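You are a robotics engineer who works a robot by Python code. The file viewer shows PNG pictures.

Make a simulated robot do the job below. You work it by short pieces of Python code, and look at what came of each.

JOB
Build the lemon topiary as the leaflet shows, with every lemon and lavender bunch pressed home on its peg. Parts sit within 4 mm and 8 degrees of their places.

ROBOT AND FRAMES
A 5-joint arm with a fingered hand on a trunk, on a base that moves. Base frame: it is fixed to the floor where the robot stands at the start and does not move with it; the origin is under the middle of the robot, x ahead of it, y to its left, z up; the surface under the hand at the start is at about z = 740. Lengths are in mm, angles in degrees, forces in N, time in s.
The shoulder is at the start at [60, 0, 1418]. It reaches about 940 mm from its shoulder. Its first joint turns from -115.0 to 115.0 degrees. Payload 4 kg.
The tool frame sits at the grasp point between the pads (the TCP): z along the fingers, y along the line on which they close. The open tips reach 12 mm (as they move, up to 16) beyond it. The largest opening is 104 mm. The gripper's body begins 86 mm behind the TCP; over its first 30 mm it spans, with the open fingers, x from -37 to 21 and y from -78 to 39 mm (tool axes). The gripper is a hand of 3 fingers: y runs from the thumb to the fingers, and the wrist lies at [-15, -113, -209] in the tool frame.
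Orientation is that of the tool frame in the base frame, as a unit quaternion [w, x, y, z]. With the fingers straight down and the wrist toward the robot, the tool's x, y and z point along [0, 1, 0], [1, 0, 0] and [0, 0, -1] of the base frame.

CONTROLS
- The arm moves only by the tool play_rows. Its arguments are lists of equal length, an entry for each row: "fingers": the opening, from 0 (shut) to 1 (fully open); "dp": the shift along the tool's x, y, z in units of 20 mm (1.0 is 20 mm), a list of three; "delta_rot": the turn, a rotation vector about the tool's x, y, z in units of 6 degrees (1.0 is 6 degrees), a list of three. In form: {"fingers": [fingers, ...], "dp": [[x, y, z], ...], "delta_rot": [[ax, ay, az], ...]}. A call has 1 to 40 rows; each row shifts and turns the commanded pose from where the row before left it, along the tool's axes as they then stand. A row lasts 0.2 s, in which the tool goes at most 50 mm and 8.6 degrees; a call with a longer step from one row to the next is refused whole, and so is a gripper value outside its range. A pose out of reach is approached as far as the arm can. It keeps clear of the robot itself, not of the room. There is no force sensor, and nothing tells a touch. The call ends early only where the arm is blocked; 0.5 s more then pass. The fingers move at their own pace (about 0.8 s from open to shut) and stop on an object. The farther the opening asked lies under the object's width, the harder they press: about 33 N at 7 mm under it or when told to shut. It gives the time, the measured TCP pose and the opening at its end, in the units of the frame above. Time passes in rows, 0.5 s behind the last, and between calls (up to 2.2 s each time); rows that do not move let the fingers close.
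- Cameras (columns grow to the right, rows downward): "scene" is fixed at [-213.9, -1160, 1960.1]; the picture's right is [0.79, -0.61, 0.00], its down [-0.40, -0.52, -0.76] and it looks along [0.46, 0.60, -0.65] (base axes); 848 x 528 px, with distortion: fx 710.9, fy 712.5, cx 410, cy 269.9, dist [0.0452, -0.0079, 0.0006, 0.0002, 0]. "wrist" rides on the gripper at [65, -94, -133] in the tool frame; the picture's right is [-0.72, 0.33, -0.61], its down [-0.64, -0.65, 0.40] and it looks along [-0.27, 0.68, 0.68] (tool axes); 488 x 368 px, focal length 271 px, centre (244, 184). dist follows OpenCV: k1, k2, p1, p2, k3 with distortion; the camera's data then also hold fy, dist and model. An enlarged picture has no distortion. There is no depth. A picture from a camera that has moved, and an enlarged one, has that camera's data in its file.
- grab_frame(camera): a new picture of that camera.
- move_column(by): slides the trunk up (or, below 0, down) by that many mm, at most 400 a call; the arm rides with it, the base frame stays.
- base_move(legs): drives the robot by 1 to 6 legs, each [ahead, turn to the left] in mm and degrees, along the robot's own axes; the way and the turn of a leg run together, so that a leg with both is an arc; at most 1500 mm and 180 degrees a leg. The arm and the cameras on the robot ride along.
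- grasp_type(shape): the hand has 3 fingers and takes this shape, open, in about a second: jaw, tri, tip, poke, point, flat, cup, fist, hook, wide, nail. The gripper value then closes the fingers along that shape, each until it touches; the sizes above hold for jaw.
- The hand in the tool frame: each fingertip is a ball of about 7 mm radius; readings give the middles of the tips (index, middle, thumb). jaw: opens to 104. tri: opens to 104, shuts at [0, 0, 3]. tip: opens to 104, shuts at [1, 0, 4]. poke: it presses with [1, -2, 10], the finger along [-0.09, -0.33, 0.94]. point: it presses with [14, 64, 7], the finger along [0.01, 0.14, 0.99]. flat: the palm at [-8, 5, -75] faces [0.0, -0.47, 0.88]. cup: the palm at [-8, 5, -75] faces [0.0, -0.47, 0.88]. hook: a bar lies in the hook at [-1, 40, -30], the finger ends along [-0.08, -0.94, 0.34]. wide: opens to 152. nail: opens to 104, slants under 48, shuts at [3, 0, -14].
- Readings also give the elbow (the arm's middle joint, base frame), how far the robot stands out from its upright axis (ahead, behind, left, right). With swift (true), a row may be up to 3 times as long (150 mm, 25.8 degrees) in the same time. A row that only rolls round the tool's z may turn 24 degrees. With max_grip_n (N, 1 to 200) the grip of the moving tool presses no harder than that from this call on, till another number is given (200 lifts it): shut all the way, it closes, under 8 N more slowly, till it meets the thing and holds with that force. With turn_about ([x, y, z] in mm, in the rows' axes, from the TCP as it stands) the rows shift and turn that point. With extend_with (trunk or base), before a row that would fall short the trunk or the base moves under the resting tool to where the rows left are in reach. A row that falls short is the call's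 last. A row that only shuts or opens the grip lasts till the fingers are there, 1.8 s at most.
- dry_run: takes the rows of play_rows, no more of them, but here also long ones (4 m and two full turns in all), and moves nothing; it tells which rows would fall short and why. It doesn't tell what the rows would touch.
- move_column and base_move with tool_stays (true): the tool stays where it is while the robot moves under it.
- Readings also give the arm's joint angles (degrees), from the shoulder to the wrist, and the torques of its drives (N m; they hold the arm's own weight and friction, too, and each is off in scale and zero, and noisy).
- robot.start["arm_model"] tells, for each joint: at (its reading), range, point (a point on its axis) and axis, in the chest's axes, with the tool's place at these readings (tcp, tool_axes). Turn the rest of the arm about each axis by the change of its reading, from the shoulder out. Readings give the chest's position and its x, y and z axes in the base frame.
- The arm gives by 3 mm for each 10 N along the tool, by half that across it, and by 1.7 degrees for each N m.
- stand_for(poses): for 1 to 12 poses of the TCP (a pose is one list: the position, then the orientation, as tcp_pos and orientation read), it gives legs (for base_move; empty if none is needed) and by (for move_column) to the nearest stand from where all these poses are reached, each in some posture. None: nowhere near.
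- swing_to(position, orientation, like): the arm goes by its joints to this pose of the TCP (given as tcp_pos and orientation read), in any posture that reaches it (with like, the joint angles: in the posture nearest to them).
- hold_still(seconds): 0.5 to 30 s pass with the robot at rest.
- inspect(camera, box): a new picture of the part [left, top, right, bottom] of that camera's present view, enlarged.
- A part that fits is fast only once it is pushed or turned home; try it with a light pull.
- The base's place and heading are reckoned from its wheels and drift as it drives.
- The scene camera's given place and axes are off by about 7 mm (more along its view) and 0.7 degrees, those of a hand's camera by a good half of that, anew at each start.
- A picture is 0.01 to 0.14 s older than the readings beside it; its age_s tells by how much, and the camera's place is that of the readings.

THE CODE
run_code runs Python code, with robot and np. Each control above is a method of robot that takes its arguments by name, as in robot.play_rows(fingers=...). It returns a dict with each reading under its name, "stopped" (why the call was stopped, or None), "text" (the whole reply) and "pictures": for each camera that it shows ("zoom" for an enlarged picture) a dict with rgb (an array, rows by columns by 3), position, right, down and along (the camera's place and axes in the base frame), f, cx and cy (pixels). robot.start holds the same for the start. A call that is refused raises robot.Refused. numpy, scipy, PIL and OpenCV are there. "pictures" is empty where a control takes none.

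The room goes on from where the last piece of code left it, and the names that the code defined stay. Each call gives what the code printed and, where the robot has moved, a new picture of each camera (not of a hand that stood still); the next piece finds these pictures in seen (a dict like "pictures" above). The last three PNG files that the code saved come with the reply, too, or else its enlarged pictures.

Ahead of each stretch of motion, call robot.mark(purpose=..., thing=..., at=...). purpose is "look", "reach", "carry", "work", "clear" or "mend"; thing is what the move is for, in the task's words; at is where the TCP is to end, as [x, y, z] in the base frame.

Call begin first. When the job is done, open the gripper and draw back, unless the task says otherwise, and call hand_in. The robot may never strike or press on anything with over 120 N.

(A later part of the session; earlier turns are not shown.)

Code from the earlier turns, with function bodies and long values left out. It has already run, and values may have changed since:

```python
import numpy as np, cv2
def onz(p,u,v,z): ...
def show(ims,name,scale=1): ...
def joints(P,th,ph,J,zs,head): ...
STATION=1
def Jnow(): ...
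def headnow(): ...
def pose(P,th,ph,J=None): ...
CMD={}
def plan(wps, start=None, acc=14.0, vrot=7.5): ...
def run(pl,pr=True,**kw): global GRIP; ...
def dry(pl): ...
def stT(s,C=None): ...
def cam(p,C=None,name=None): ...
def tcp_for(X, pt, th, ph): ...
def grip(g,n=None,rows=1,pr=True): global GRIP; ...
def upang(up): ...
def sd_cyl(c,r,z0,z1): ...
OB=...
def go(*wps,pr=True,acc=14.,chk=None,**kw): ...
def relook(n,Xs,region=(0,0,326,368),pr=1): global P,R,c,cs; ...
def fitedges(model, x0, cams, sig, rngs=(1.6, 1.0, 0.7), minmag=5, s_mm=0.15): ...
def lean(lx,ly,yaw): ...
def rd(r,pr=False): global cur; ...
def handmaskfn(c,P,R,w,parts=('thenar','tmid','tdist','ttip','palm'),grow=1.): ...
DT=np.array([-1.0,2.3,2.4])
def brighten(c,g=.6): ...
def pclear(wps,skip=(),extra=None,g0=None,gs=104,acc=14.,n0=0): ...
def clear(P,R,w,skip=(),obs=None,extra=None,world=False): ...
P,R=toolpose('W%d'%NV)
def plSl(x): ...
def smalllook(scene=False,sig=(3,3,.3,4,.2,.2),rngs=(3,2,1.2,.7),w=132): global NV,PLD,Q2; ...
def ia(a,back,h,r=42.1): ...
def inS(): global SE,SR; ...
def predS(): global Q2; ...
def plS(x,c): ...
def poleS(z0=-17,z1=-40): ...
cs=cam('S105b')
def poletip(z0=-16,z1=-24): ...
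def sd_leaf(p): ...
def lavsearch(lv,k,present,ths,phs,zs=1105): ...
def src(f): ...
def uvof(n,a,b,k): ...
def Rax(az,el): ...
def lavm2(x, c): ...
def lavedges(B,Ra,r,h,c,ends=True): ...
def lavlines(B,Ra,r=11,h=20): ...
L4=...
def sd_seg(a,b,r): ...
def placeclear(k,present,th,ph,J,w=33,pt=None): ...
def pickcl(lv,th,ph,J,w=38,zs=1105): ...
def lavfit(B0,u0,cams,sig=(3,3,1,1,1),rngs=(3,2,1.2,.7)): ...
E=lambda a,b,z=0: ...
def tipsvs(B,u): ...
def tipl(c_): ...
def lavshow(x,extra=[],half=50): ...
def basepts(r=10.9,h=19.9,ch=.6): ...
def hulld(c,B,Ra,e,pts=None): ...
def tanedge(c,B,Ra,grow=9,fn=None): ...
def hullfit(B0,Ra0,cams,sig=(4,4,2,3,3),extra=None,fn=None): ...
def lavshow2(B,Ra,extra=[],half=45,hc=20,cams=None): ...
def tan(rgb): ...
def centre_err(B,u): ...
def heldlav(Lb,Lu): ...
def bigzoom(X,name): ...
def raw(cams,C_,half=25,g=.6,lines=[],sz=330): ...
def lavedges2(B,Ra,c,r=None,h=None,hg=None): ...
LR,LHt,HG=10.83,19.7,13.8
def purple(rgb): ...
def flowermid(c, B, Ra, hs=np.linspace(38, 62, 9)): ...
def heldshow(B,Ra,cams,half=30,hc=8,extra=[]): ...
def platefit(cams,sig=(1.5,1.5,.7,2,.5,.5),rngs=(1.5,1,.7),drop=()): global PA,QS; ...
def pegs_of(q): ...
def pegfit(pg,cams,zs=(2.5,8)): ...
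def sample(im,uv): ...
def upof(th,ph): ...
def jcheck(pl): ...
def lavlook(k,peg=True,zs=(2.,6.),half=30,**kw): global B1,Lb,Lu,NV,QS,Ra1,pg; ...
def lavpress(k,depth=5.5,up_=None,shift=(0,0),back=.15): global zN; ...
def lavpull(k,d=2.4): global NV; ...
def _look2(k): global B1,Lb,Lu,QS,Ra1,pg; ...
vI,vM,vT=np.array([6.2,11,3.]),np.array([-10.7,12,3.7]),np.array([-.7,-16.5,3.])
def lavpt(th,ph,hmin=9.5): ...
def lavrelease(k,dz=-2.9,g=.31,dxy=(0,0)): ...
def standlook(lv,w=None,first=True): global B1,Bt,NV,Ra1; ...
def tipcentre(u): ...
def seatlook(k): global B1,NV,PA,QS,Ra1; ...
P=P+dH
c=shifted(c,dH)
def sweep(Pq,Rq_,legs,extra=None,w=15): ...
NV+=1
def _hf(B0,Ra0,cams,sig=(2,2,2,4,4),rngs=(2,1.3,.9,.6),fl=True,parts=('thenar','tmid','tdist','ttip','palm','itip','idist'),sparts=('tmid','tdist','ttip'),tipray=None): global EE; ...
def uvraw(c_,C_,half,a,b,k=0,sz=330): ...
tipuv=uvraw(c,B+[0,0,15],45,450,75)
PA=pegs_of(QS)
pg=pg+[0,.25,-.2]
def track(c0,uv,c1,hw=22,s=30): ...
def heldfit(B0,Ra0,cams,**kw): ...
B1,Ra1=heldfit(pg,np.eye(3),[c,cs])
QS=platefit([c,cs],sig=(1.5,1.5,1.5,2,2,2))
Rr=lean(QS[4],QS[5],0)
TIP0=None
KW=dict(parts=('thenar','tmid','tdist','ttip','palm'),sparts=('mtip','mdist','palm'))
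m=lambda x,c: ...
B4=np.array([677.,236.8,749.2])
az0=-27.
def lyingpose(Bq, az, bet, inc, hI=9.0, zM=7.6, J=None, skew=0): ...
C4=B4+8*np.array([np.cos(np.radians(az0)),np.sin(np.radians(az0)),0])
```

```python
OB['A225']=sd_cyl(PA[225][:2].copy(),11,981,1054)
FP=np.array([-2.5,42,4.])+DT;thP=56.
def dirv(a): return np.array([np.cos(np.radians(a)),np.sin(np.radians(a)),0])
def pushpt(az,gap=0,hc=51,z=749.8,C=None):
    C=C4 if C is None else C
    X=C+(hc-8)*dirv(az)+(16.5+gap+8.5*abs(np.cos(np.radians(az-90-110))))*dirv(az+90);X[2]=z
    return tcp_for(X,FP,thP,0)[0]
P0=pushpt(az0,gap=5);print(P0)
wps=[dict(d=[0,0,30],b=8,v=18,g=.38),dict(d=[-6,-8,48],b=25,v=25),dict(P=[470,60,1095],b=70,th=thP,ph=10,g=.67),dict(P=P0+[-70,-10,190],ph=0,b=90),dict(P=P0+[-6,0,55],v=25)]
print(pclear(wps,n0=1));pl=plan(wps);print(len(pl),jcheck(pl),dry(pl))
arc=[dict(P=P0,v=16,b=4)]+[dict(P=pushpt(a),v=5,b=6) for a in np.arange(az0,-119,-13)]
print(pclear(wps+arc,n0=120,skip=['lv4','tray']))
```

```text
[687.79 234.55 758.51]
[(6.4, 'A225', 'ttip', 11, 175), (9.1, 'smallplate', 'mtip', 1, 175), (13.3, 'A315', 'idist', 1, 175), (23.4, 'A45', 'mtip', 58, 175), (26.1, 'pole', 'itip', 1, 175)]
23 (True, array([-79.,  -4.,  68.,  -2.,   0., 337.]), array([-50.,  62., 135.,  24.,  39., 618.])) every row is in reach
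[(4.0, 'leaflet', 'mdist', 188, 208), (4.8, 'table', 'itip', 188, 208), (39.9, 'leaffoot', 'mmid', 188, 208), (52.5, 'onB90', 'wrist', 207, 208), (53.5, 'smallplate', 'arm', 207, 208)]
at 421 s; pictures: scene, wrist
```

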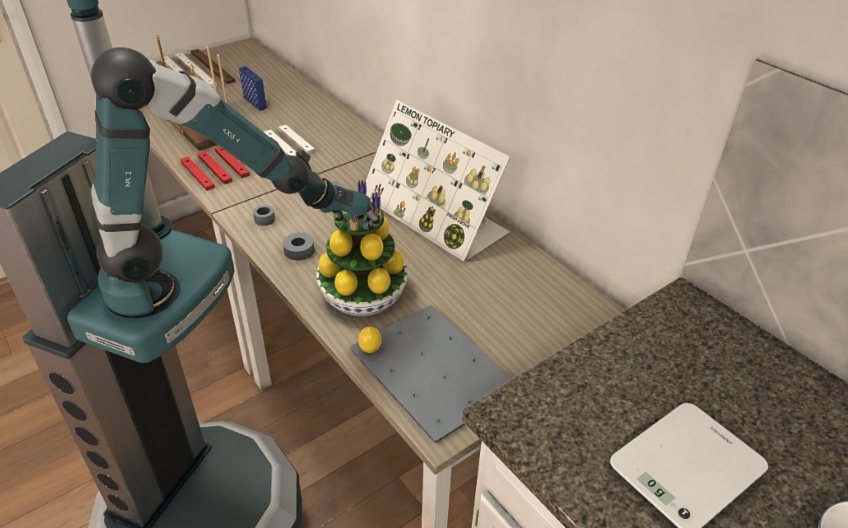

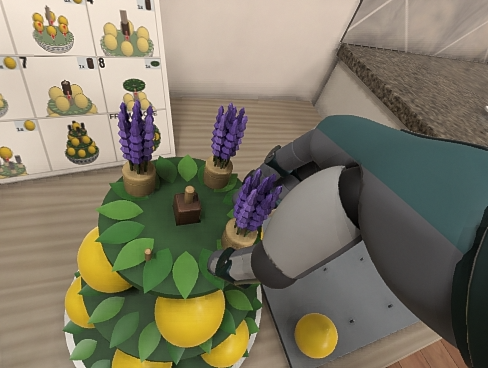

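```python
robot.mark(purpose='mend',thing='lavender bunch that lies on the table',at=P0.tolist());go(*wps)
def lyinglook(x0,sig=(3,3,1,6,1.),rngs=(3,2,1.2,.7),half=60,extra_cams=[]):
    global NV,L5
    NV+=1;relook(NV,x0[:3],region=(0,0,488,368));cb=brighten(c);cb['mask']=handmaskfn(c,P+R@DT,R,max(12,cur['grip_width']),parts=('thenar','tmid','tdist','ttip','palm','itip','idist'))
    L5,sd,n,med=fitedges(lambda x,c:lavedges2(x[:3],Rax(x[3],x[4]),c),x0,[cb]+extra_cams,np.array(sig,float),rngs=rngs,minmag=3);print('lying',L5,sd,n,round(med,2));lyingshow(L5,half)
def lyingshow(x,half=60):
    Ra=Rax(x[3],x[4]);show(raw([c],x[:3]+30*Ra[:,2],half,g=.8,lines=lavlines(x[:3],Ra,LR,LHt)+[[x[:3],x[:3]+72*Ra[:,2]]]+tipl(c),sz=420),'a.png')
lyinglook(np.r_[B4,az0,-1])
```

```text
t 426.2 rows 23 P [681.62 233.39 811.79] err [-0.17 -1.16 -1.72] ang [18.91 55.99 -0.02] aerr [-0.07 -0.01 -0.02] grip 69.6 tq [-0.79, -23.81, -8.38, -0.58, 0.04] 
W133 4 marks; view [-0.4   0.63  0.56  0.06 -0.02  0.02] hand-cmd [-0.01  0.11 -0.96]
lying [677.66 236.7  750.   -27.45   1.69] [0.41 0.13 0.7  0.3  0.57] [54] 0.06
at 426 s; pictures: scene, wrist, t.png, a.png
```

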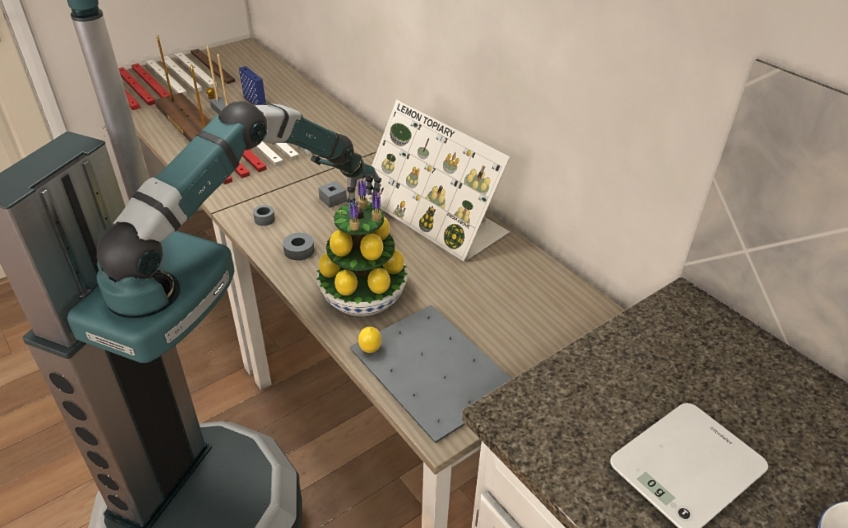

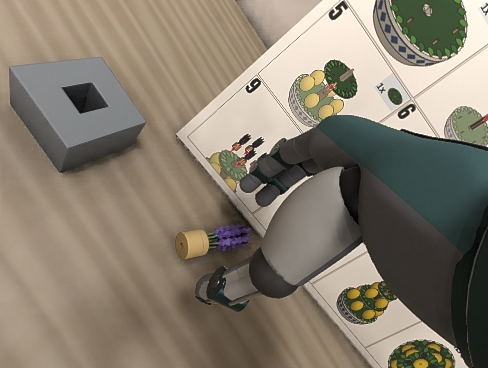

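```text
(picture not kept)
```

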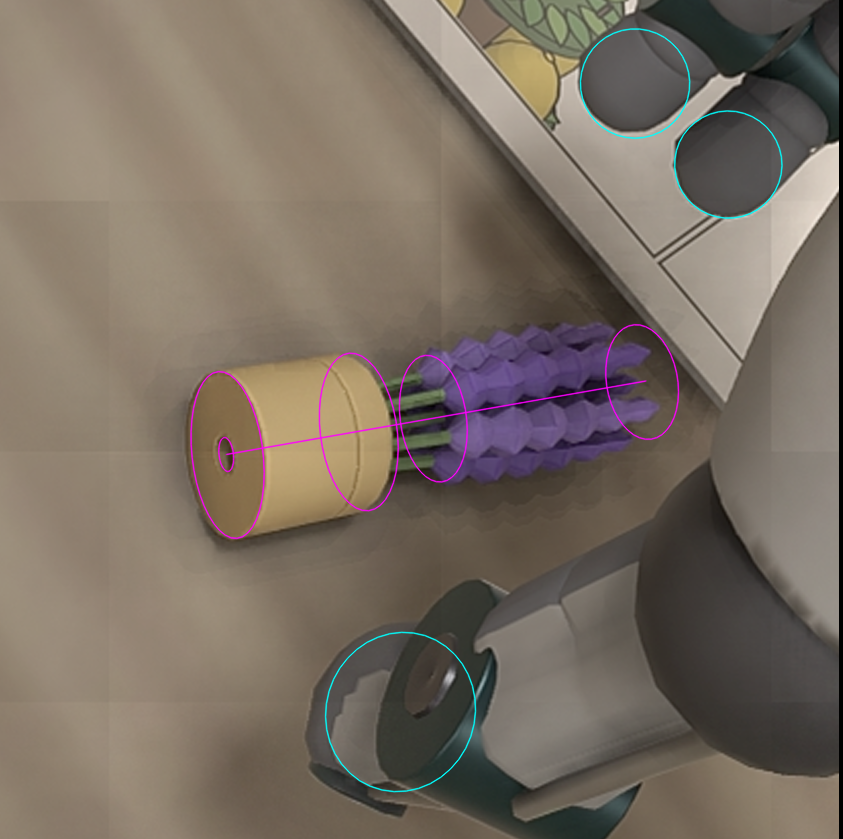

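```python
B4=L5[:3].copy();az0=-27.4;C4=B4+8*dirv(az0);ZP=750.6
P0=pushpt(az0,gap=4,z=ZP)
arc=[dict(P=P0,v=16,b=3)]+[dict(P=pushpt(a,z=ZP),v=5,b=5) for a in np.linspace(az0-2,-85,6)]
print(pclear(arc,skip=['lv4','tray']));robot.mark(purpose='mend',thing='lavender bunch that lies on the table',at=arc[-1]['P'].tolist());go(*arc)
NV+=1;relook(NV,C4,region=(0,0,488,368));x0=np.r_[C4-8*dirv(-85),-85,0];lyingshow(x0,70)
```

```text
[(4.1, 'leaflet', 'mdist', 13, 27), (5.6, 'table', 'itip', 14, 27), (39.8, 'leaffoot', 'mmid', 13, 27), (61.7, 'smallplate', 'arm', 26, 27), (62.5, 'onB90', 'arm', 26, 27)]
t 429.7 rows 15 P [660.   189.21 758.53] err [-0.32 -0.76 -0.78] ang [15.99 55.98 -0.21] aerr [-0.03 -0.02 -0.21] grip 69.5 tq [-1.02, -22.62, -7.62, -0.59, 0.11] 
W134 3 marks; view [-0.14  0.27  0.96 -0.01 -0.06  0.02] hand-cmd [ 0.26 -0.44  0.6 ]
at 430 s; pictures: scene, wrist, t.png, a.png
```

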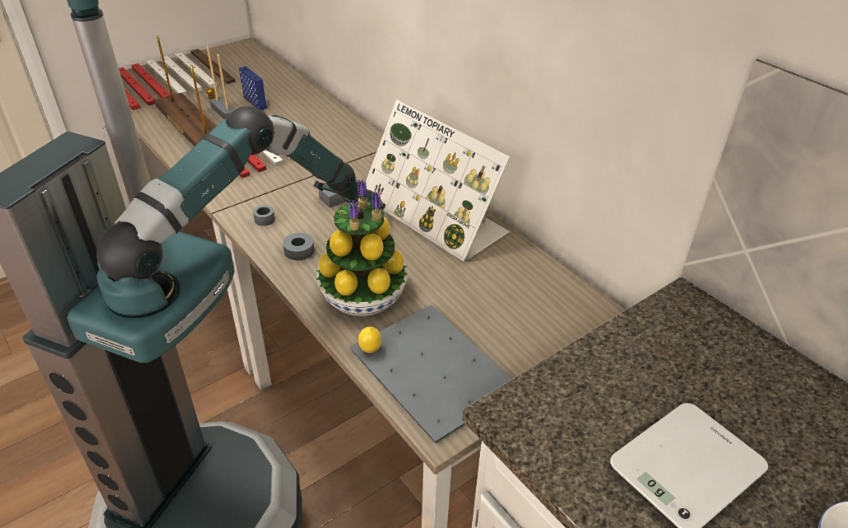

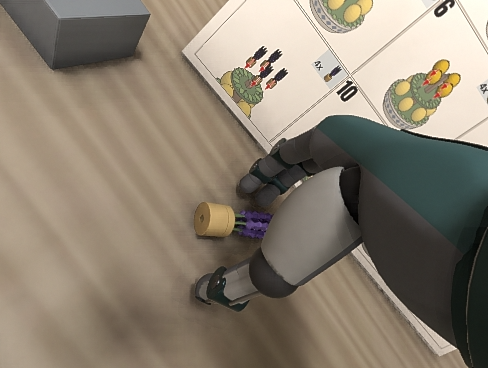

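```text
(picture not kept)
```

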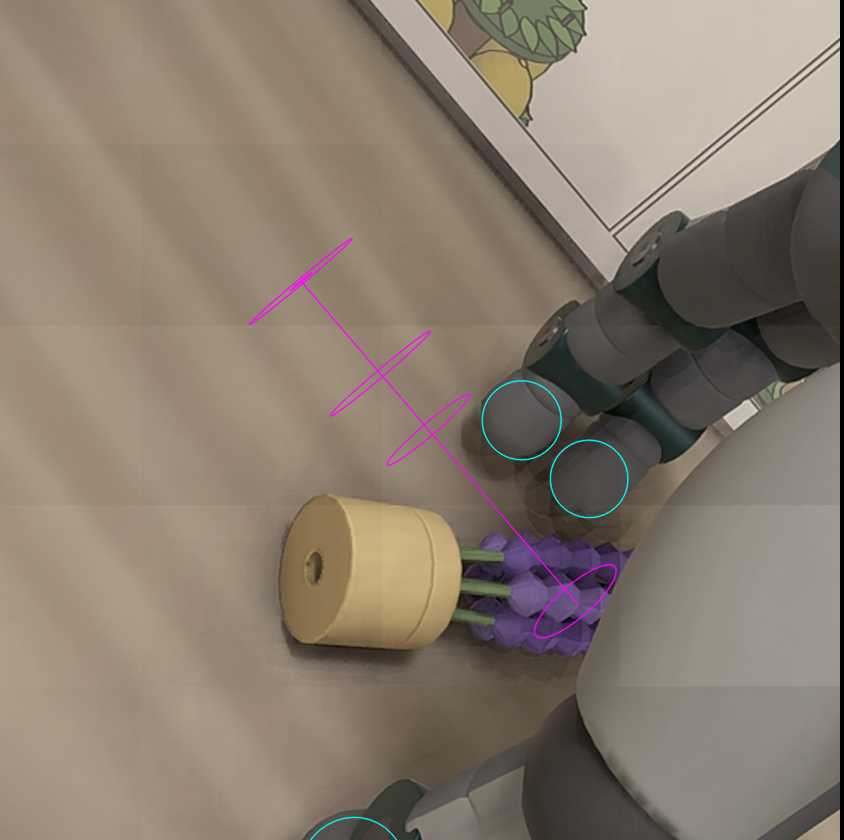

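```python
C_=x0[:3]+30*Rax(-85,0)[:,2]
Bh=onz(c,*uvraw(c,C_,70,314,568,sz=420),750.);Fh=onz(c,*uvraw(c,C_,70,600,598,sz=420),750.);print(Bh,Fh)
def lyingfit(x0,sig=(3,3,.5,6,1.),rngs=(3,2,1.2,.7),half=60):
    global L5
    cb=brighten(c);cb['mask']=handmaskfn(c,P+R@DT,R,max(12,cur['grip_width']),parts=('thenar','tmid','tdist','ttip','palm','itip','idist'))
    L5,sd,n,med=fitedges(lambda x,c:lavedges2(x[:3],Rax(x[3],x[4]),c),x0,[cb],np.array(sig,float),rngs=rngs,minmag=3);print('lying',L5,sd,n,round(med,2));lyingshow(L5,half)
    u=Rax(L5[3],L5[4])[:,2];n_=np.cross([0,0,1],u);tp=P+(np.array(cur['fingertips'])+DT)@R.T-L5[:3];print('tips along,left,up',np.c_[tp@u,tp@n_,tp[:,2]].round(1).tolist())
lyingfit(np.r_[Bh,np.degrees(np.arctan2(*(Fh-Bh)[1::-1])),0])
```

```text
[652.8  204.11 750.  ] [695.37 166.96 750.  ]
lying [652.12 204.38 751.07 -41.65   0.52] [0.42 0.16 0.54 0.38 0.78] [54] 0.05
tips along,left,up [[42.3, 31.5, 0.2], [56.4, 22.5, 0.5], [1.7, -42.6, 5.1]]
at 430 s; pictures: a.png
```

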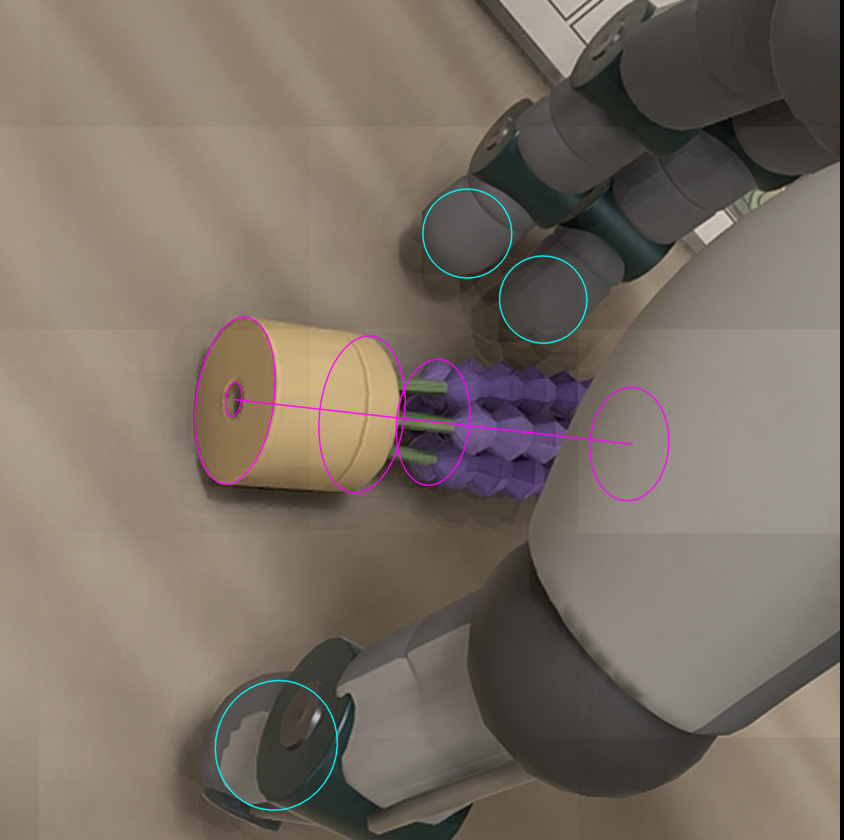

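```python
from scipy.optimize import brentq
B4=np.r_[L5[:2],750.3];az0=L5[3];u0=dirv(az0);OB['lv4']=sd_seg(B4+8*u0,B4+62*u0,11.5)
GP=np.array([-2.5,-1.0,3.5])+DT
def yaz(Rq_): return np.degrees(np.arctan2(Rq_[1,1],Rq_[0,1]))
def tipsw(Pq,Rq_,y=15): return Pq+(np.array([[6,y,3.5],[-11,y,3.7],[0,-y-2,3]])+DT)@Rq_.T
thG=68.;XG=B4+48*u0
phG=brentq(lambda f:yaz(tcp_for(XG,GP,thG,f)[1])-(az0+90),-70,0)
Pg,Rg=tcp_for(XG,GP,thG,phG);tz=tipsw(Pg,Rg)[:,2];Pg=Pg+[0,0,747.3-tz.min()];print(phG,Pg,tipsw(Pg,Rg)[:,2]-750.3,tipsw(Pg,Rg,27)[:,2]-739.3,joints(Pg,thG,phG,Jnow(),1105,headnow()).round())
Rs,ts=stT(STATION);Lb=(Rs@Rg).T@(B4-(Rs@Pg+ts));Lu=(Rs@Rg).T@u0;print(Lb,Lu)
for Bn in([600,255,750.3],[610,270,750.3],[590,275,750.3]):
    w_,Rq_,pt,u,azN,hs=lyingpose(np.array(Bn),0,32,6);print(Bn,round(azN,1),round(w_['th'],1),round(w_['ph'],1),clear(w_['P']+Rq_@DT,Rq_,40,skip=['lv4','tray'])[:5])
    for thD in(82,88):
        XD=np.array(Bn)+48*dirv(azN);f_=lambda f:(lambda v:np.degrees(np.arctan2(v[1],v[0])))(tcp_for(XD,Lb+48*Lu,thD,f)[1]@Lu)-azN
        phD=brentq(f_,0,90);Pd,Rd=tcp_for(XD,Lb+48*Lu,thD,phD);ud=Rd@Lu;print('   ',thD,round(phD,1),'tilt',np.degrees(np.arcsin(ud[2])).round(1),tipsw(Pd,Rd)[:,2]-750.3,joints(Pd,thD,phD,Jnow(),1105,headnow()).round())
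```

```text
-38.057137576393245 [681.21 182.55 759.45] [-3.    0.74  9.16] [ 4.13  7.87 24.03] [-77.  73.  53.  32. -38. 655.]
[44.04  2.09 -1.85] [-0.97  0.01  0.24]
[600, 255, 750.3] -115.8 21.0 64.6 [(-0.5, 'ring1', 'wrist'), (3.1, 'table', 'mtip'), (34.2, 'bowl', 'wrist'), (50.2, 'on88', 'wrist'), (52.9, 'on148', 'wrist')]
    82 38.2 tilt -17.2 [-3.57 -5.21 12.62] [-79.  64.  72.  37.  38. 607.]
    88 37.1 tilt -12.9 [-5.26 -5.78 13.56] [-79.  68.  62.  48.  37. 633.]
[610, 270, 750.3] -114.9 21.0 64.6 [(-2.4, 'ring1', 'wrist'), (3.1, 'table', 'mtip'), (41.3, 'bowl', 'wrist'), (55.6, 'on88', 'wrist'), (60.8, 'on148', 'wrist')]
    82 38.2 tilt -17.2 [-3.57 -5.21 12.62] [-80.  66.  66.  39.  38. 622.]
    88 37.2 tilt -12.9 [-5.26 -5.78 13.56] [-80.  71.  56.  51.  37. 648.]
[590, 275, 750.3] -113.8 21.0 64.6 [(-3.7, 'ring1', 'wrist'), (3.1, 'table', 'mtip'), (49.5, 'bowl', 'wrist'), (66.1, 'on88', 'wrist'), (67.2, 'on148', 'wrist')]
    82 38.2 tilt -17.2 [-3.57 -5.21 12.62] [-81.  64.  72.  37.  38. 607.]
    88 37.1 tilt -12.9 [-5.26 -5.78 13.56] [-81.  68.  62.  47.  37. 633.]
at 430 s; pictures: none, as the robot has not moved
```

```python
out=[]
for x_ in range(580,700,15):
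    for y_ in range(200,300,12):
        Bn=np.array([x_,y_,750.3]);w_,Rq_,pt,u,azN,hs=lyingpose(Bn,0,34,5)
        cl=min(clear(w_['P']+Rq_@DT+[0,0,dz],Rq_,42,skip=['lv4','tray','table'])[0] for dz in(0,30,60))
        XD=Bn+48*dirv(azN);Pd,Rd=tcp_for(XD+[0,0,6],Lb+48*Lu,87,37);D=joints(Pd,87,37,Jnow(),1105,headnow())[5]
        if D<675: out.append((cl,x_,y_,round(azN,1),round(D),clear(Pd+Rd@DT,Rd,40,skip=['lv4','tray','table'])[0]))
for l in sorted(out,reverse=True)[:12]: print(l)
```

```text
((17.6, 'ring1', 'wrist'), 640, 248, np.float64(-117.1), 662, (63.6, 'leaflet', 'imid'))
((16.4, 'ring1', 'wrist'), 625, 236, np.float64(-117.7), 644, (70.8, 'ring1', 'ttip'))
((15.5, 'bowl', 'wrist'), 640, 236, np.float64(-118.0), 657, (66.1, 'leaflet', 'imid'))
((14.1, 'ring1', 'wrist'), 640, 260, np.float64(-116.1), 666, (61.2, 'leaflet', 'imid'))
((14.0, 'bowl', 'wrist'), 655, 236, np.float64(-118.4), 671, (52.4, 'leaflet', 'imid'))
((12.9, 'ring1', 'thenar'), 595, 224, np.float64(-117.9), 612, (43.3, 'ring1', 'ttip'))
((12.6, 'ring1', 'wrist'), 610, 236, np.float64(-117.3), 630, (56.2, 'ring1', 'ttip'))
((12.4, 'bowl', 'wrist'), 610, 224, np.float64(-118.3), 625, (57.5, 'ring1', 'ttip'))
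((11.9, 'ring1', 'wrist'), 625, 248, np.float64(-116.7), 648, (70.9, 'ring1', 'ttip'))
((11.5, 'ring1', 'wrist'), 640, 272, np.float64(-115.2), 671, (58.7, 'leaflet', 'imid'))
((10.3, 'ring1', 'thenar'), 595, 236, np.float64(-116.8), 616, (41.7, 'ring1', 'ttip'))
((9.6, 'bowl', 'wrist'), 625, 224, np.float64(-118.7), 639, (70.2, 'A45', 'arm'))
at 430 s; pictures: none, as the robot has not moved
```

```python
Pg2=Pg+[0,0,.9]
wps=[dict(P=Pg2+[0,0,1],th=thG,ph=phG,g=.42,v=14,b=1),dict(P=Pg2,v=5)]
print(pclear(wps,skip=['tray']));robot.mark(purpose='mend',thing='lavender bunch that lies on the table',at=Pg2.tolist());go(*wps)
NV+=1;relook(NV,B4,region=(0,0,488,368));lyingfit(np.r_[B4,az0,0])
```

```text
[(-4.8, 'lv4', 'mtip', 4, 58), (-2.1, 'table', 'itip', 57, 58), (23.8, 'leaflet', 'mdist', 57, 58), (61.1, 'leaffoot', 'mmid', 46, 58), (62.2, 'smallplate', 'arm', 0, 58)]
t 434.1 rows 17 P [682.16 183.88 761.62] err [0.95 1.33 1.27] ang [ 17.08  67.6  -38.16] aerr [ 0.07 -0.4  -0.11] grip 43.3 tq [-0.48, -21.82, -6.47, -0.28, 0.03] 
W135 1 marks; view [-0.11  0.46  0.35  0.02 -0.02  0.03] hand-cmd [1.16 1.94 2.19]
lying [653.34 204.24 750.5  -42.28   3.08] [0.22 0.05 0.38 0.26 0.26] [57] 0.05
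tips along,left,up [[37.8, 28.5, -5.1], [54.6, 31.3, -1.2], [45.2, -25.2, 16.4]]
at 434 s; pictures: scene, wrist, t.png, a.png
```

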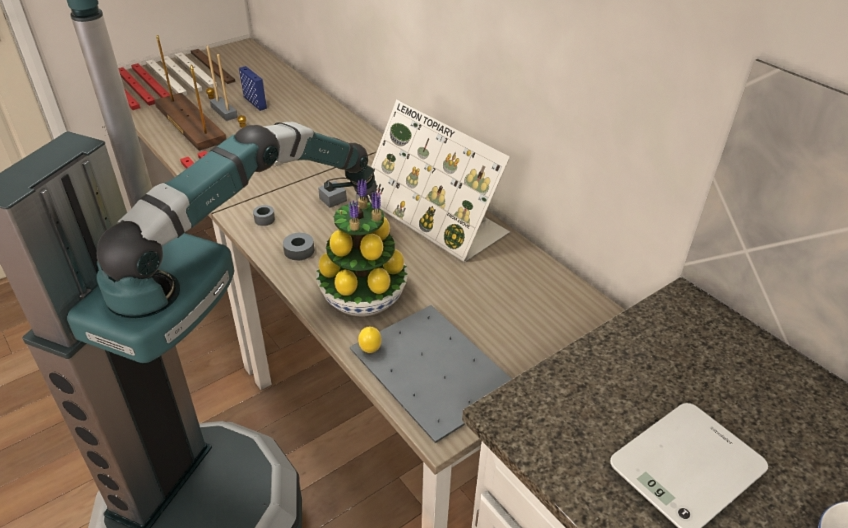

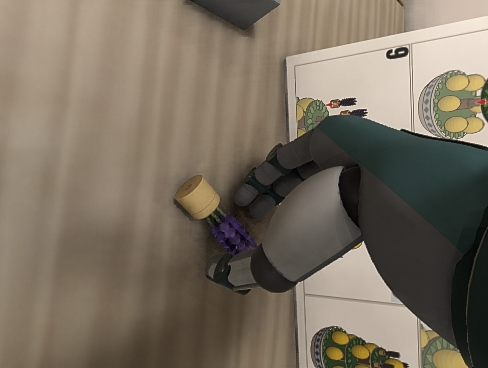

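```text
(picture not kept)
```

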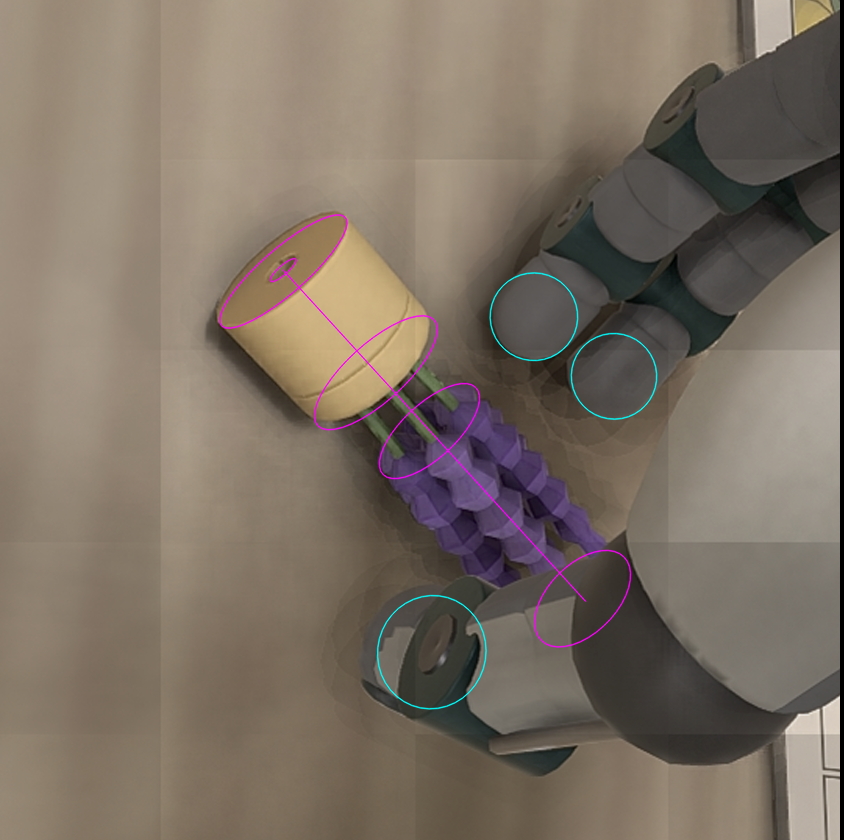

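```python
B4=np.r_[L5[:2],750.3];az0=L5[3]
grip(0,6,rows=2)
NV+=1;relook(NV,B4,region=(0,0,488,368));lyingfit(np.r_[B4,az0,0],sig=(3,3,1,6,4))
```

```text
t 436.0 grip 12.7 [[6.9, 13.4, 4.4], [-11.0, 11.1, 4.2], [-0.2, -15.5, 2.6]] None
W136 1 marks; view [ 0.42 -0.25  0.68  0.01 -0.04 -0.02] hand-cmd [ 0.38 -0.59  1.01]
lying [651.03 202.96 751.71 -45.69   1.95] [0.27 0.05 0.47 0.24 0.32] [57] 0.05
tips along,left,up [[38.6, 17.1, -3.0], [56.1, 17.5, 2.1], [47.0, -8.7, 9.6]]
at 436 s; pictures: scene, wrist, t.png, a.png
```

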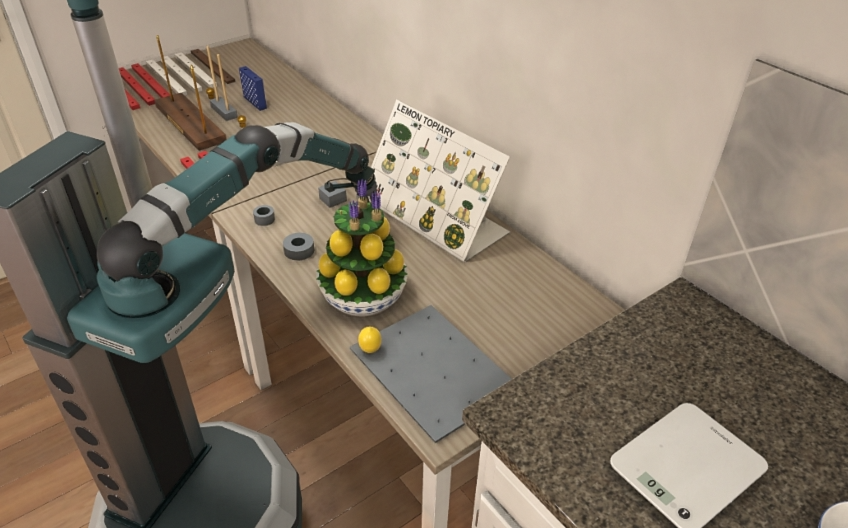

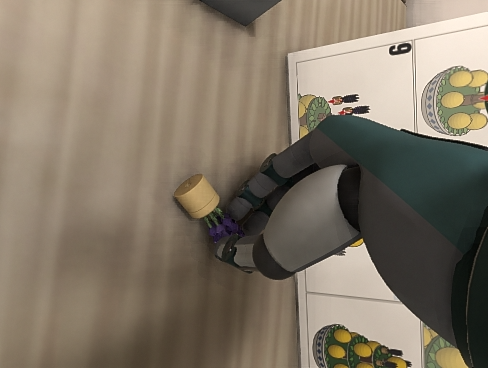

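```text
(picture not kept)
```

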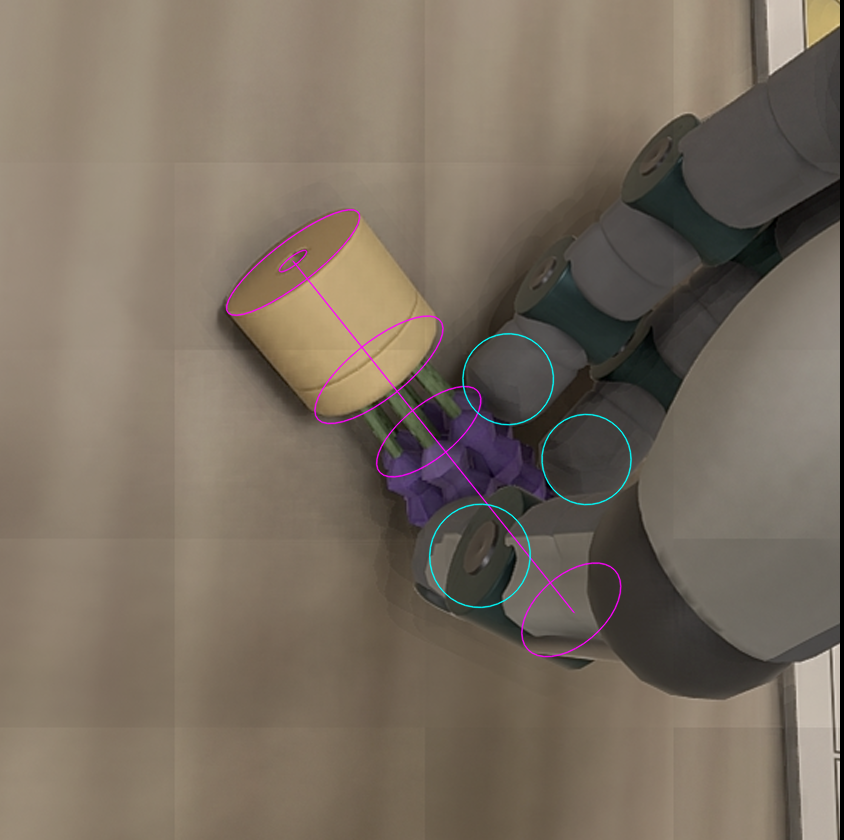

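```python
B4=np.array([652.2,203.6,750.6]);u0=dirv(-44.6);Lb=R.T@(B4-P);Lu=R.T@u0;print(Lb,Lu);del OB['lv4']
Bn=np.array([633,243,750.3]);azN=-117.4;thD=87.
def putpose(Bn,azN,thD,gap=.8):
    XD=Bn+48*dirv(azN);f_=lambda f:(lambda v:np.degrees(np.arctan2(v[1],v[0])))(stT(STATION)[0]@tcp_for(XD,Lb+48*Lu,thD,f)[1]@Lu)-azN
    phD=brentq(f_,0,90);Pd,Rd=tcp_for(XD,Lb+48*Lu,thD,phD)
    low=min(tipsw(Pd,Rd,13)[:,2].min()-7,(Pd+Rd@(Lb+70*Lu))[2]-9.5);Pd=Pd+[0,0,739.3+gap-low]
    print('ph',round(phD,1),'tilt',np.degrees(np.arcsin((Rd@Lu)[2])).round(1),'base drop',(Pd+Rd@(Lb+10*Lu))[2]-750.2,'tips',tipsw(Pd,Rd,13)[:,2]-739.3,'open',tipsw(Pd,Rd,21)[:,2]-739.3)
    return Pd,phD
Pd,phD=putpose(Bn,azN,thD)
wps=[dict(d=[-3,1,16],b=10,v=12),dict(P=Pd+[0,0,12],th=thD,ph=phD,v=30)]
cl=pclear(wps,skip=['tray'],extra=heldlav(Lb,Lu),g0=.13,n0=2);print(cl);assert cl[0][0]>2
robot.mark(purpose='mend',thing='lavender bunch that lies on the table',at=Pd.tolist());go(*wps)
NV+=1;relook(NV,Bn,region=(0,0,488,368));u_=R@Lu;lyingfit(np.r_[P+R@Lb,np.degrees(np.arctan2(u_[1],u_[0])),np.degrees(np.arcsin(u_[2]))],sig=(3,3,3,6,6));print(P+R@Lb,u_)
```

```text
[44.54  2.26 -0.4 ] [-0.97 -0.04  0.26]
ph 33.2 tilt -12.7 base drop 12.555235637651776 tips [11.94 11.29 28.03] open [ 7.41  6.76 32.56]
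[(10.0, 'table', 'held', 2, 107), (35.6, 'leaflet', 'mmid', 2, 107), (67.8, 'leaffoot', 'mmid', 2, 107), (76.6, 'block', 'held', 103, 107), (82.3, 'A45', 'arm', 68, 107)]
t 439.7 rows 17 P [613.44 205.58 776.73] err [-0.35 -0.08  0.11] ang [14.72 87.1  30.69] aerr [-2.29  0.1  -2.54] grip 11.3 tq [-0.92, -24.24, -8.08, -0.1, 0.04] 
W137 1 marks; view [ 0.91  0.42  0.57  0.01 -0.06  0.03] hand-cmd [1.19 0.61 0.54]
lying [ 633.37  243.2   777.1  -119.34   -9.41] [0.06 0.1  0.52 0.26 0.4 ] [58] 0.04
tips along,left,up [[39.9, 15.7, -12.9], [55.4, 17.5, -12.0], [47.3, -4.4, 2.9]]
[633.63 242.7  777.42] [-0.45 -0.87 -0.22]
at 440 s; pictures: scene, wrist, t.png, a.png
```

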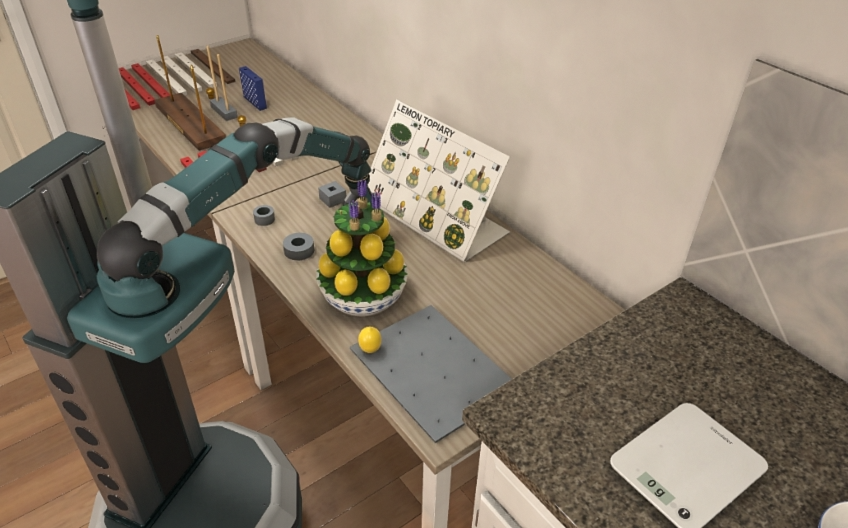

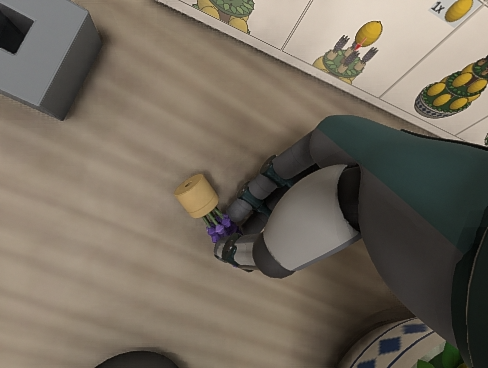

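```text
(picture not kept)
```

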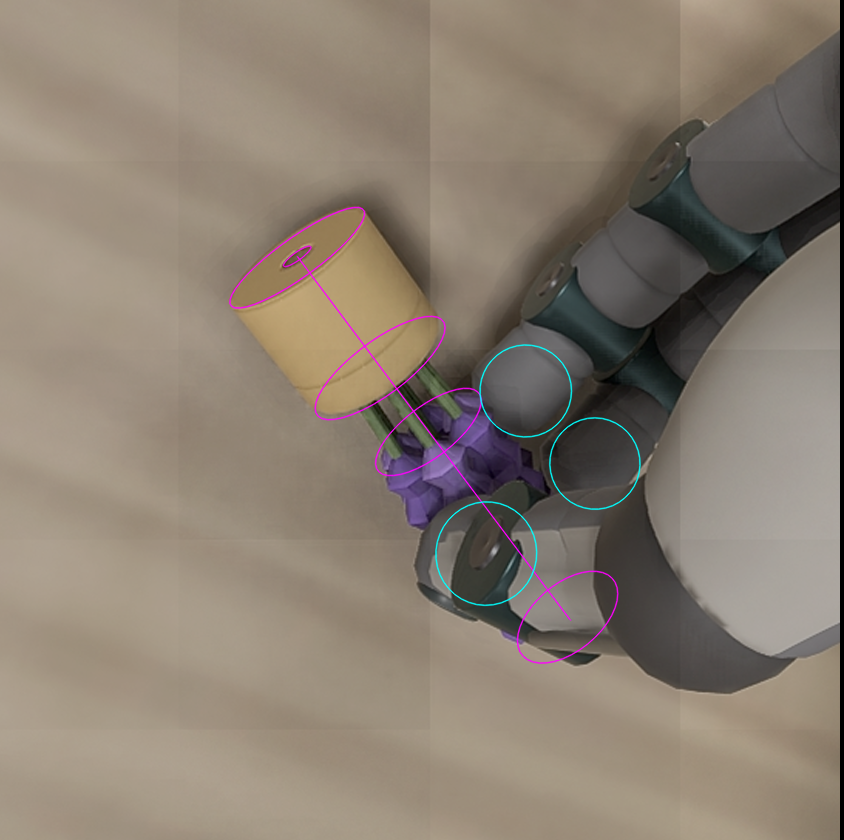

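```python
go(dict(P=Pd+[0,0,-.6],v=6),acc=8);t,f=CMD['th'],CMD['ph']
robot.mark(purpose='clear',thing='lavender bunch',at=(Pd+[0,0,1]).tolist())
run([pose(Pd+[0,0,z],t,f)+(g,t,f) for z,g in((-.6,.14),(-.6,.18),(-.2,.22),(.8,.26),(1.2,.26))])
NV+=1;relook(NV,Bn,region=(0,0,488,368));lyingfit(np.r_[Bn,-118.5,0],sig=(5,5,.5,8,1),rngs=(4,3,2,1.2,.7))
```

```text
t 440.9 rows 3 P [613.1  205.51 765.01] err [-0.69 -0.15  0.99] ang [15.35 87.12 31.2 ] aerr [-1.66  0.12 -2.03] grip 11.3 tq [-1.0, -25.08, -7.7, -0.24, 0.03] 
t 442.8 rows 5 P [613.38 206.12 765.58] err [-0.4   0.47 -0.23] ang [16.64 87.   32.58] aerr [-0.37 -0.   -0.65] grip 24.0 tq [-0.94, -24.08, -8.05, -0.14, 0.03] 
W138 1 marks; view [ 1.19  0.58  0.77  0.01 -0.07  0.05] hand-cmd [1.5  0.89 0.07]
lying [ 629.13  245.3   752.05 -115.69   -0.13] [0.08 0.13 0.74 0.34 0.57] [52] 0.08
tips along,left,up [[35.6, 25.1, -3.9], [54.2, 26.0, -4.7], [49.0, -8.1, 20.1]]
at 443 s; pictures: scene, wrist, t.png, a.png
```

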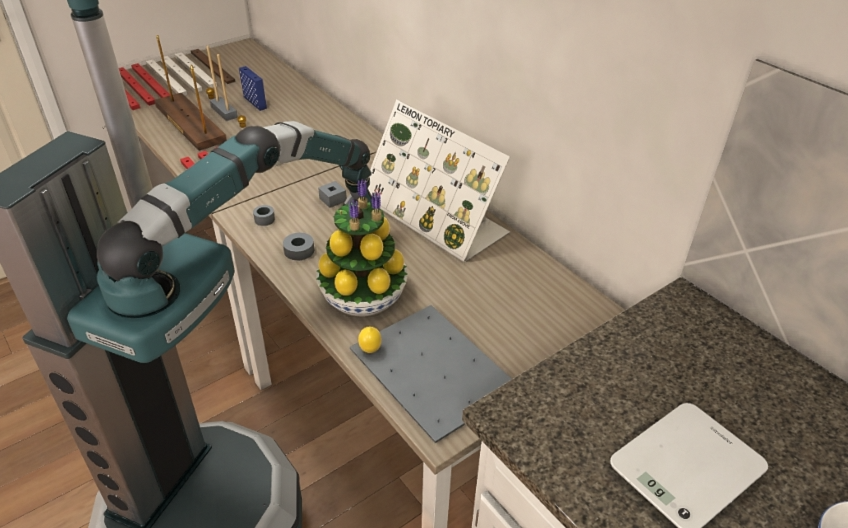

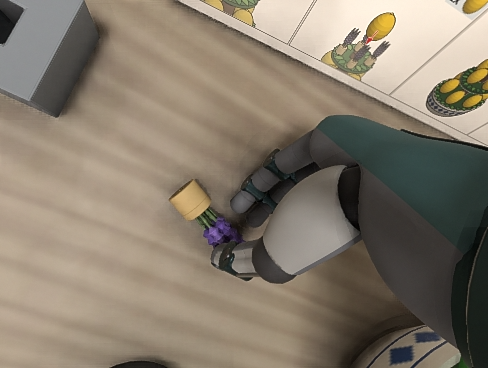

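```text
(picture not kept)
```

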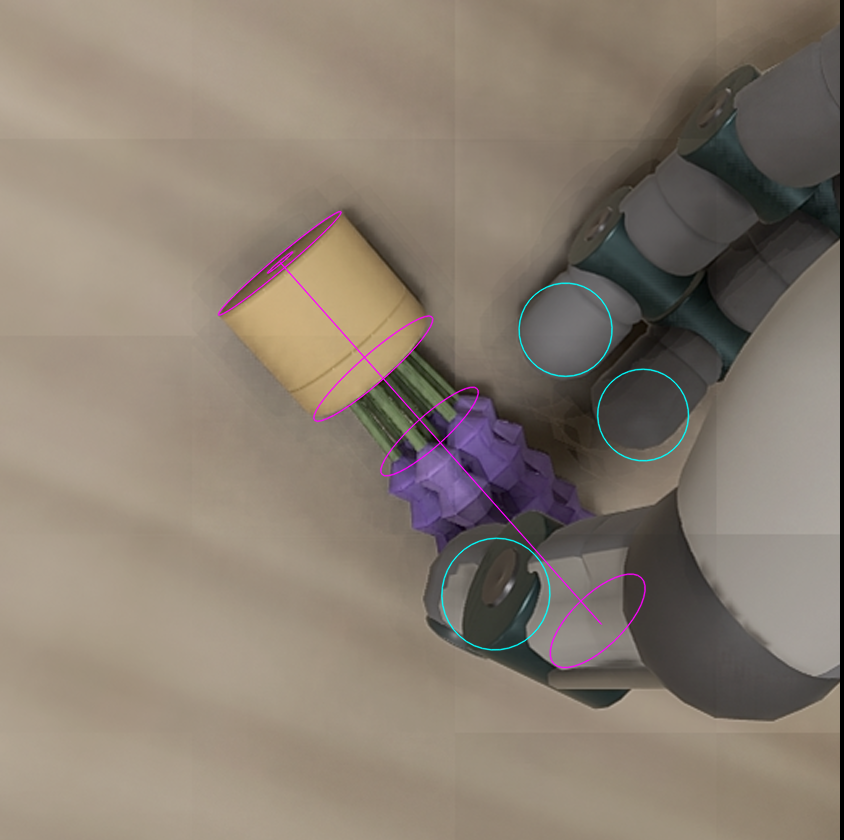

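```python
B4=np.r_[L5[:2]+[-.2,-.3],750.3];az0=L5[3];u0=dirv(az0);OB['lv4']=sd_seg(B4+8*u0,B4+62*u0,11)
w_,Rq_,pt4,u4t,azN,hs=lyingpose(B4,0,34,6);print(w_,azN,hs)
wps=[dict(d=[0,0,26],b=18,v=16,g=.42),dict(P=w_['P']+[0,0,46],th=36,ph=56,b=30,v=30),dict(w_,P=w_['P']+[0,0,26],v=30)]
cl=pclear(wps,skip=['tray'],n0=1);print(cl);print(pclear(wps+[w_],skip=['tray'],n0=40));assert cl[0][0]>2
robot.mark(purpose='reach',thing='lavender bunch',at=w_['P'].tolist());go(*wps)
NV+=1;relook(NV,B4,region=(0,0,488,368));lyingfit(np.r_[B4,az0,0],sig=(3,3,.5,5,1))
```

```text
{'P': array([615.75, 236.64, 758.59]), 'th': np.float64(22.410147660197502), 'ph': np.float64(63.106624042423206)} -116.73134325037442 [(np.float64(9.0), np.float64(11.0)), (np.float64(17.9), np.float64(-3.3)), (np.float64(12.9), np.float64(2.4))]
[(6.1, 'table', 'mtip', 1, 103), (11.2, 'lv4', 'itip', 1, 103), (33.1, 'on88', 'wrist', 102, 103), (33.5, 'bowl', 'wrist', 102, 103), (34.9, 'ring1', 'wrist', 102, 103)]
[(3.2, 'table', 'mtip', 106, 107), (9.5, 'lv4', 'ttip', 106, 107), (13.1, 'ring1', 'wrist', 106, 107), (22.4, 'bowl', 'wrist', 106, 107), (32.4, 'on88', 'wrist', 103, 107)]
t 446.4 rows 16 P [615.28 236.97 784.89] err [-0.47  0.33  0.3 ] ang [19.01 22.48 62.88] aerr [-0.    0.07 -0.23] grip 42.8 tq [-0.91, -20.66, -4.97, -1.08, 0.05] 
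W139 15 marks; view [-0.89 -0.31 -0.68  0.13  0.07 -0.03] hand-cmd [-1.39  0.13 -0.5 ]
lying [ 628.27  245.07  750.27 -115.78   -3.09] [0.61 0.34 0.5  1.87 2.27] [11] 0.03
tips along,left,up [[7.4, 29.3, 37.1], [17.8, 29.5, 23.4], [10.1, -29.3, 26.8]]
at 446 s; pictures: scene, wrist, t.png, a.png
```

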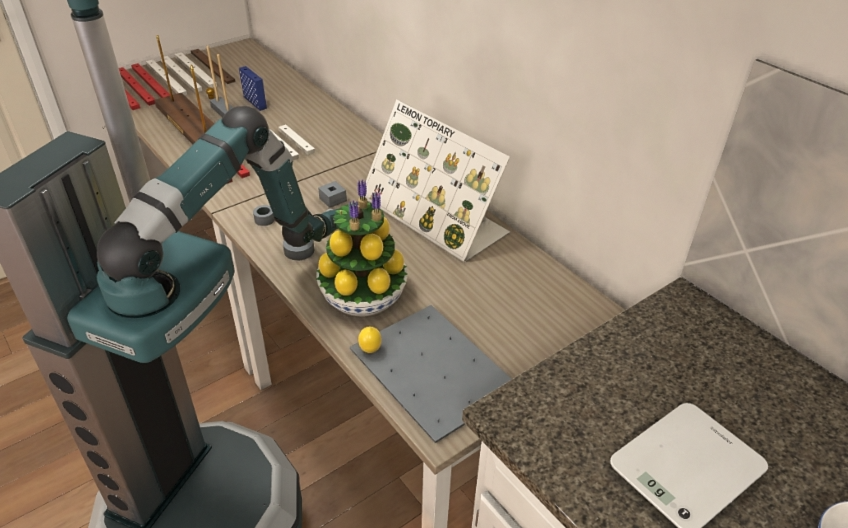

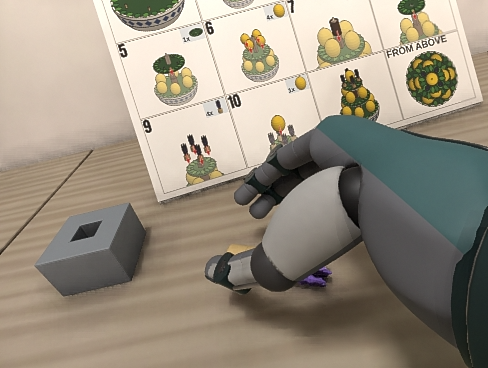

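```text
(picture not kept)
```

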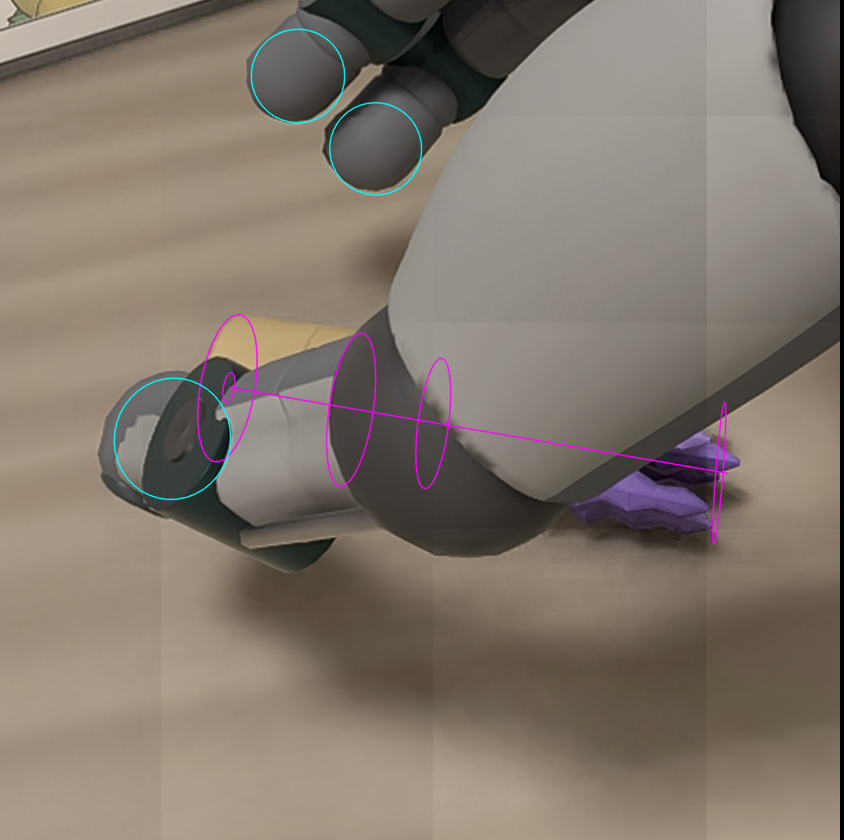

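```python
B4=np.array([628.4,245.0,750.3]);tp=P+(np.array(cur['fingertips'])+DT)@R.T-B4;print(tp@u0,tp@dirv(az0+90),tp[:,2])
Pn=CMD['P']+u0*(8.8-tp[0]@u0)+dirv(az0+90)*(-.3-((tp[0]+tp[1])/2+tp[2])@dirv(az0+90)/2)+[0,0,-2.6-tp[1,2]];print(Pn-CMD['P'])
wps=[dict(P=Pn,v=9,g=.36)];cl=pclear(wps,skip=['tray']);print(cl);assert cl[0][0]>1.5
go(*wps,acc=10);NV+=1;relook(NV,B4,region=(0,0,488,368));lyingfit(np.r_[B4,az0,0],sig=(2,2,.5,3,.3),rngs=(2,1.2,.7),half=50)
```

```text
[ 9.49 19.11 11.49] [ 29.2   29.36 -29.53] [37.03 23.34 26.8 ]
[  0.14   0.7  -25.94]
[(3.0, 'table', 'mtip', 6, 7), (6.4, 'lv4', 'ttip', 6, 7), (12.9, 'ring1', 'wrist', 6, 7), (22.9, 'bowl', 'wrist', 6, 7), (32.7, 'on88', 'wrist', 1, 7)]
t 447.6 rows 4 P [615.04 237.21 758.94] err [-0.86 -0.12  0.28] ang [19.07 22.27 62.95] aerr [ 0.01 -0.14 -0.16] grip 37.1 tq [-0.93, -21.19, -4.46, -0.95, 0.03] 
W140 13 marks; view [-0.96 -0.64 -0.64 -0.03  0.07 -0.05] hand-cmd [-1.26 -0.24 -0.58]
lying [ 626.62  244.84  751.24 -115.12   -1.85] [0.78 0.13 0.6  0.46 0.51] [41] 0.07
tips along,left,up [[7.3, 26.8, 10.8], [18.1, 28.6, -3.5], [10.4, -24.7, 0.0]]
at 448 s; pictures: scene, wrist, t.png, a.png
```

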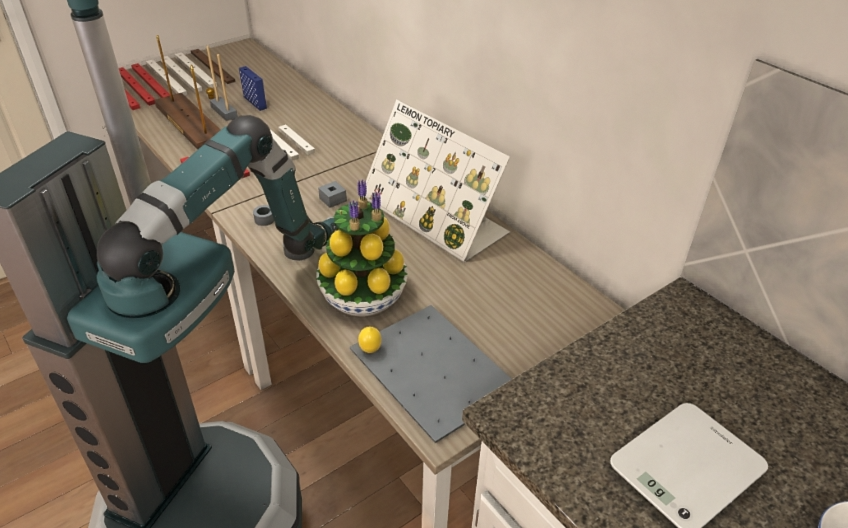

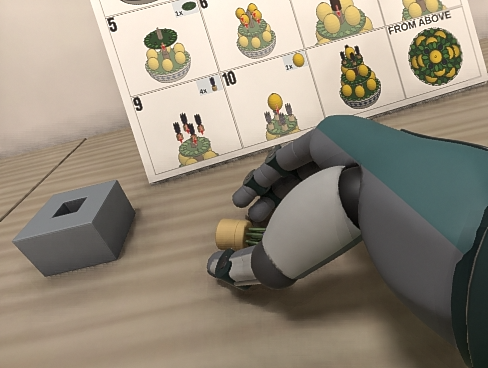

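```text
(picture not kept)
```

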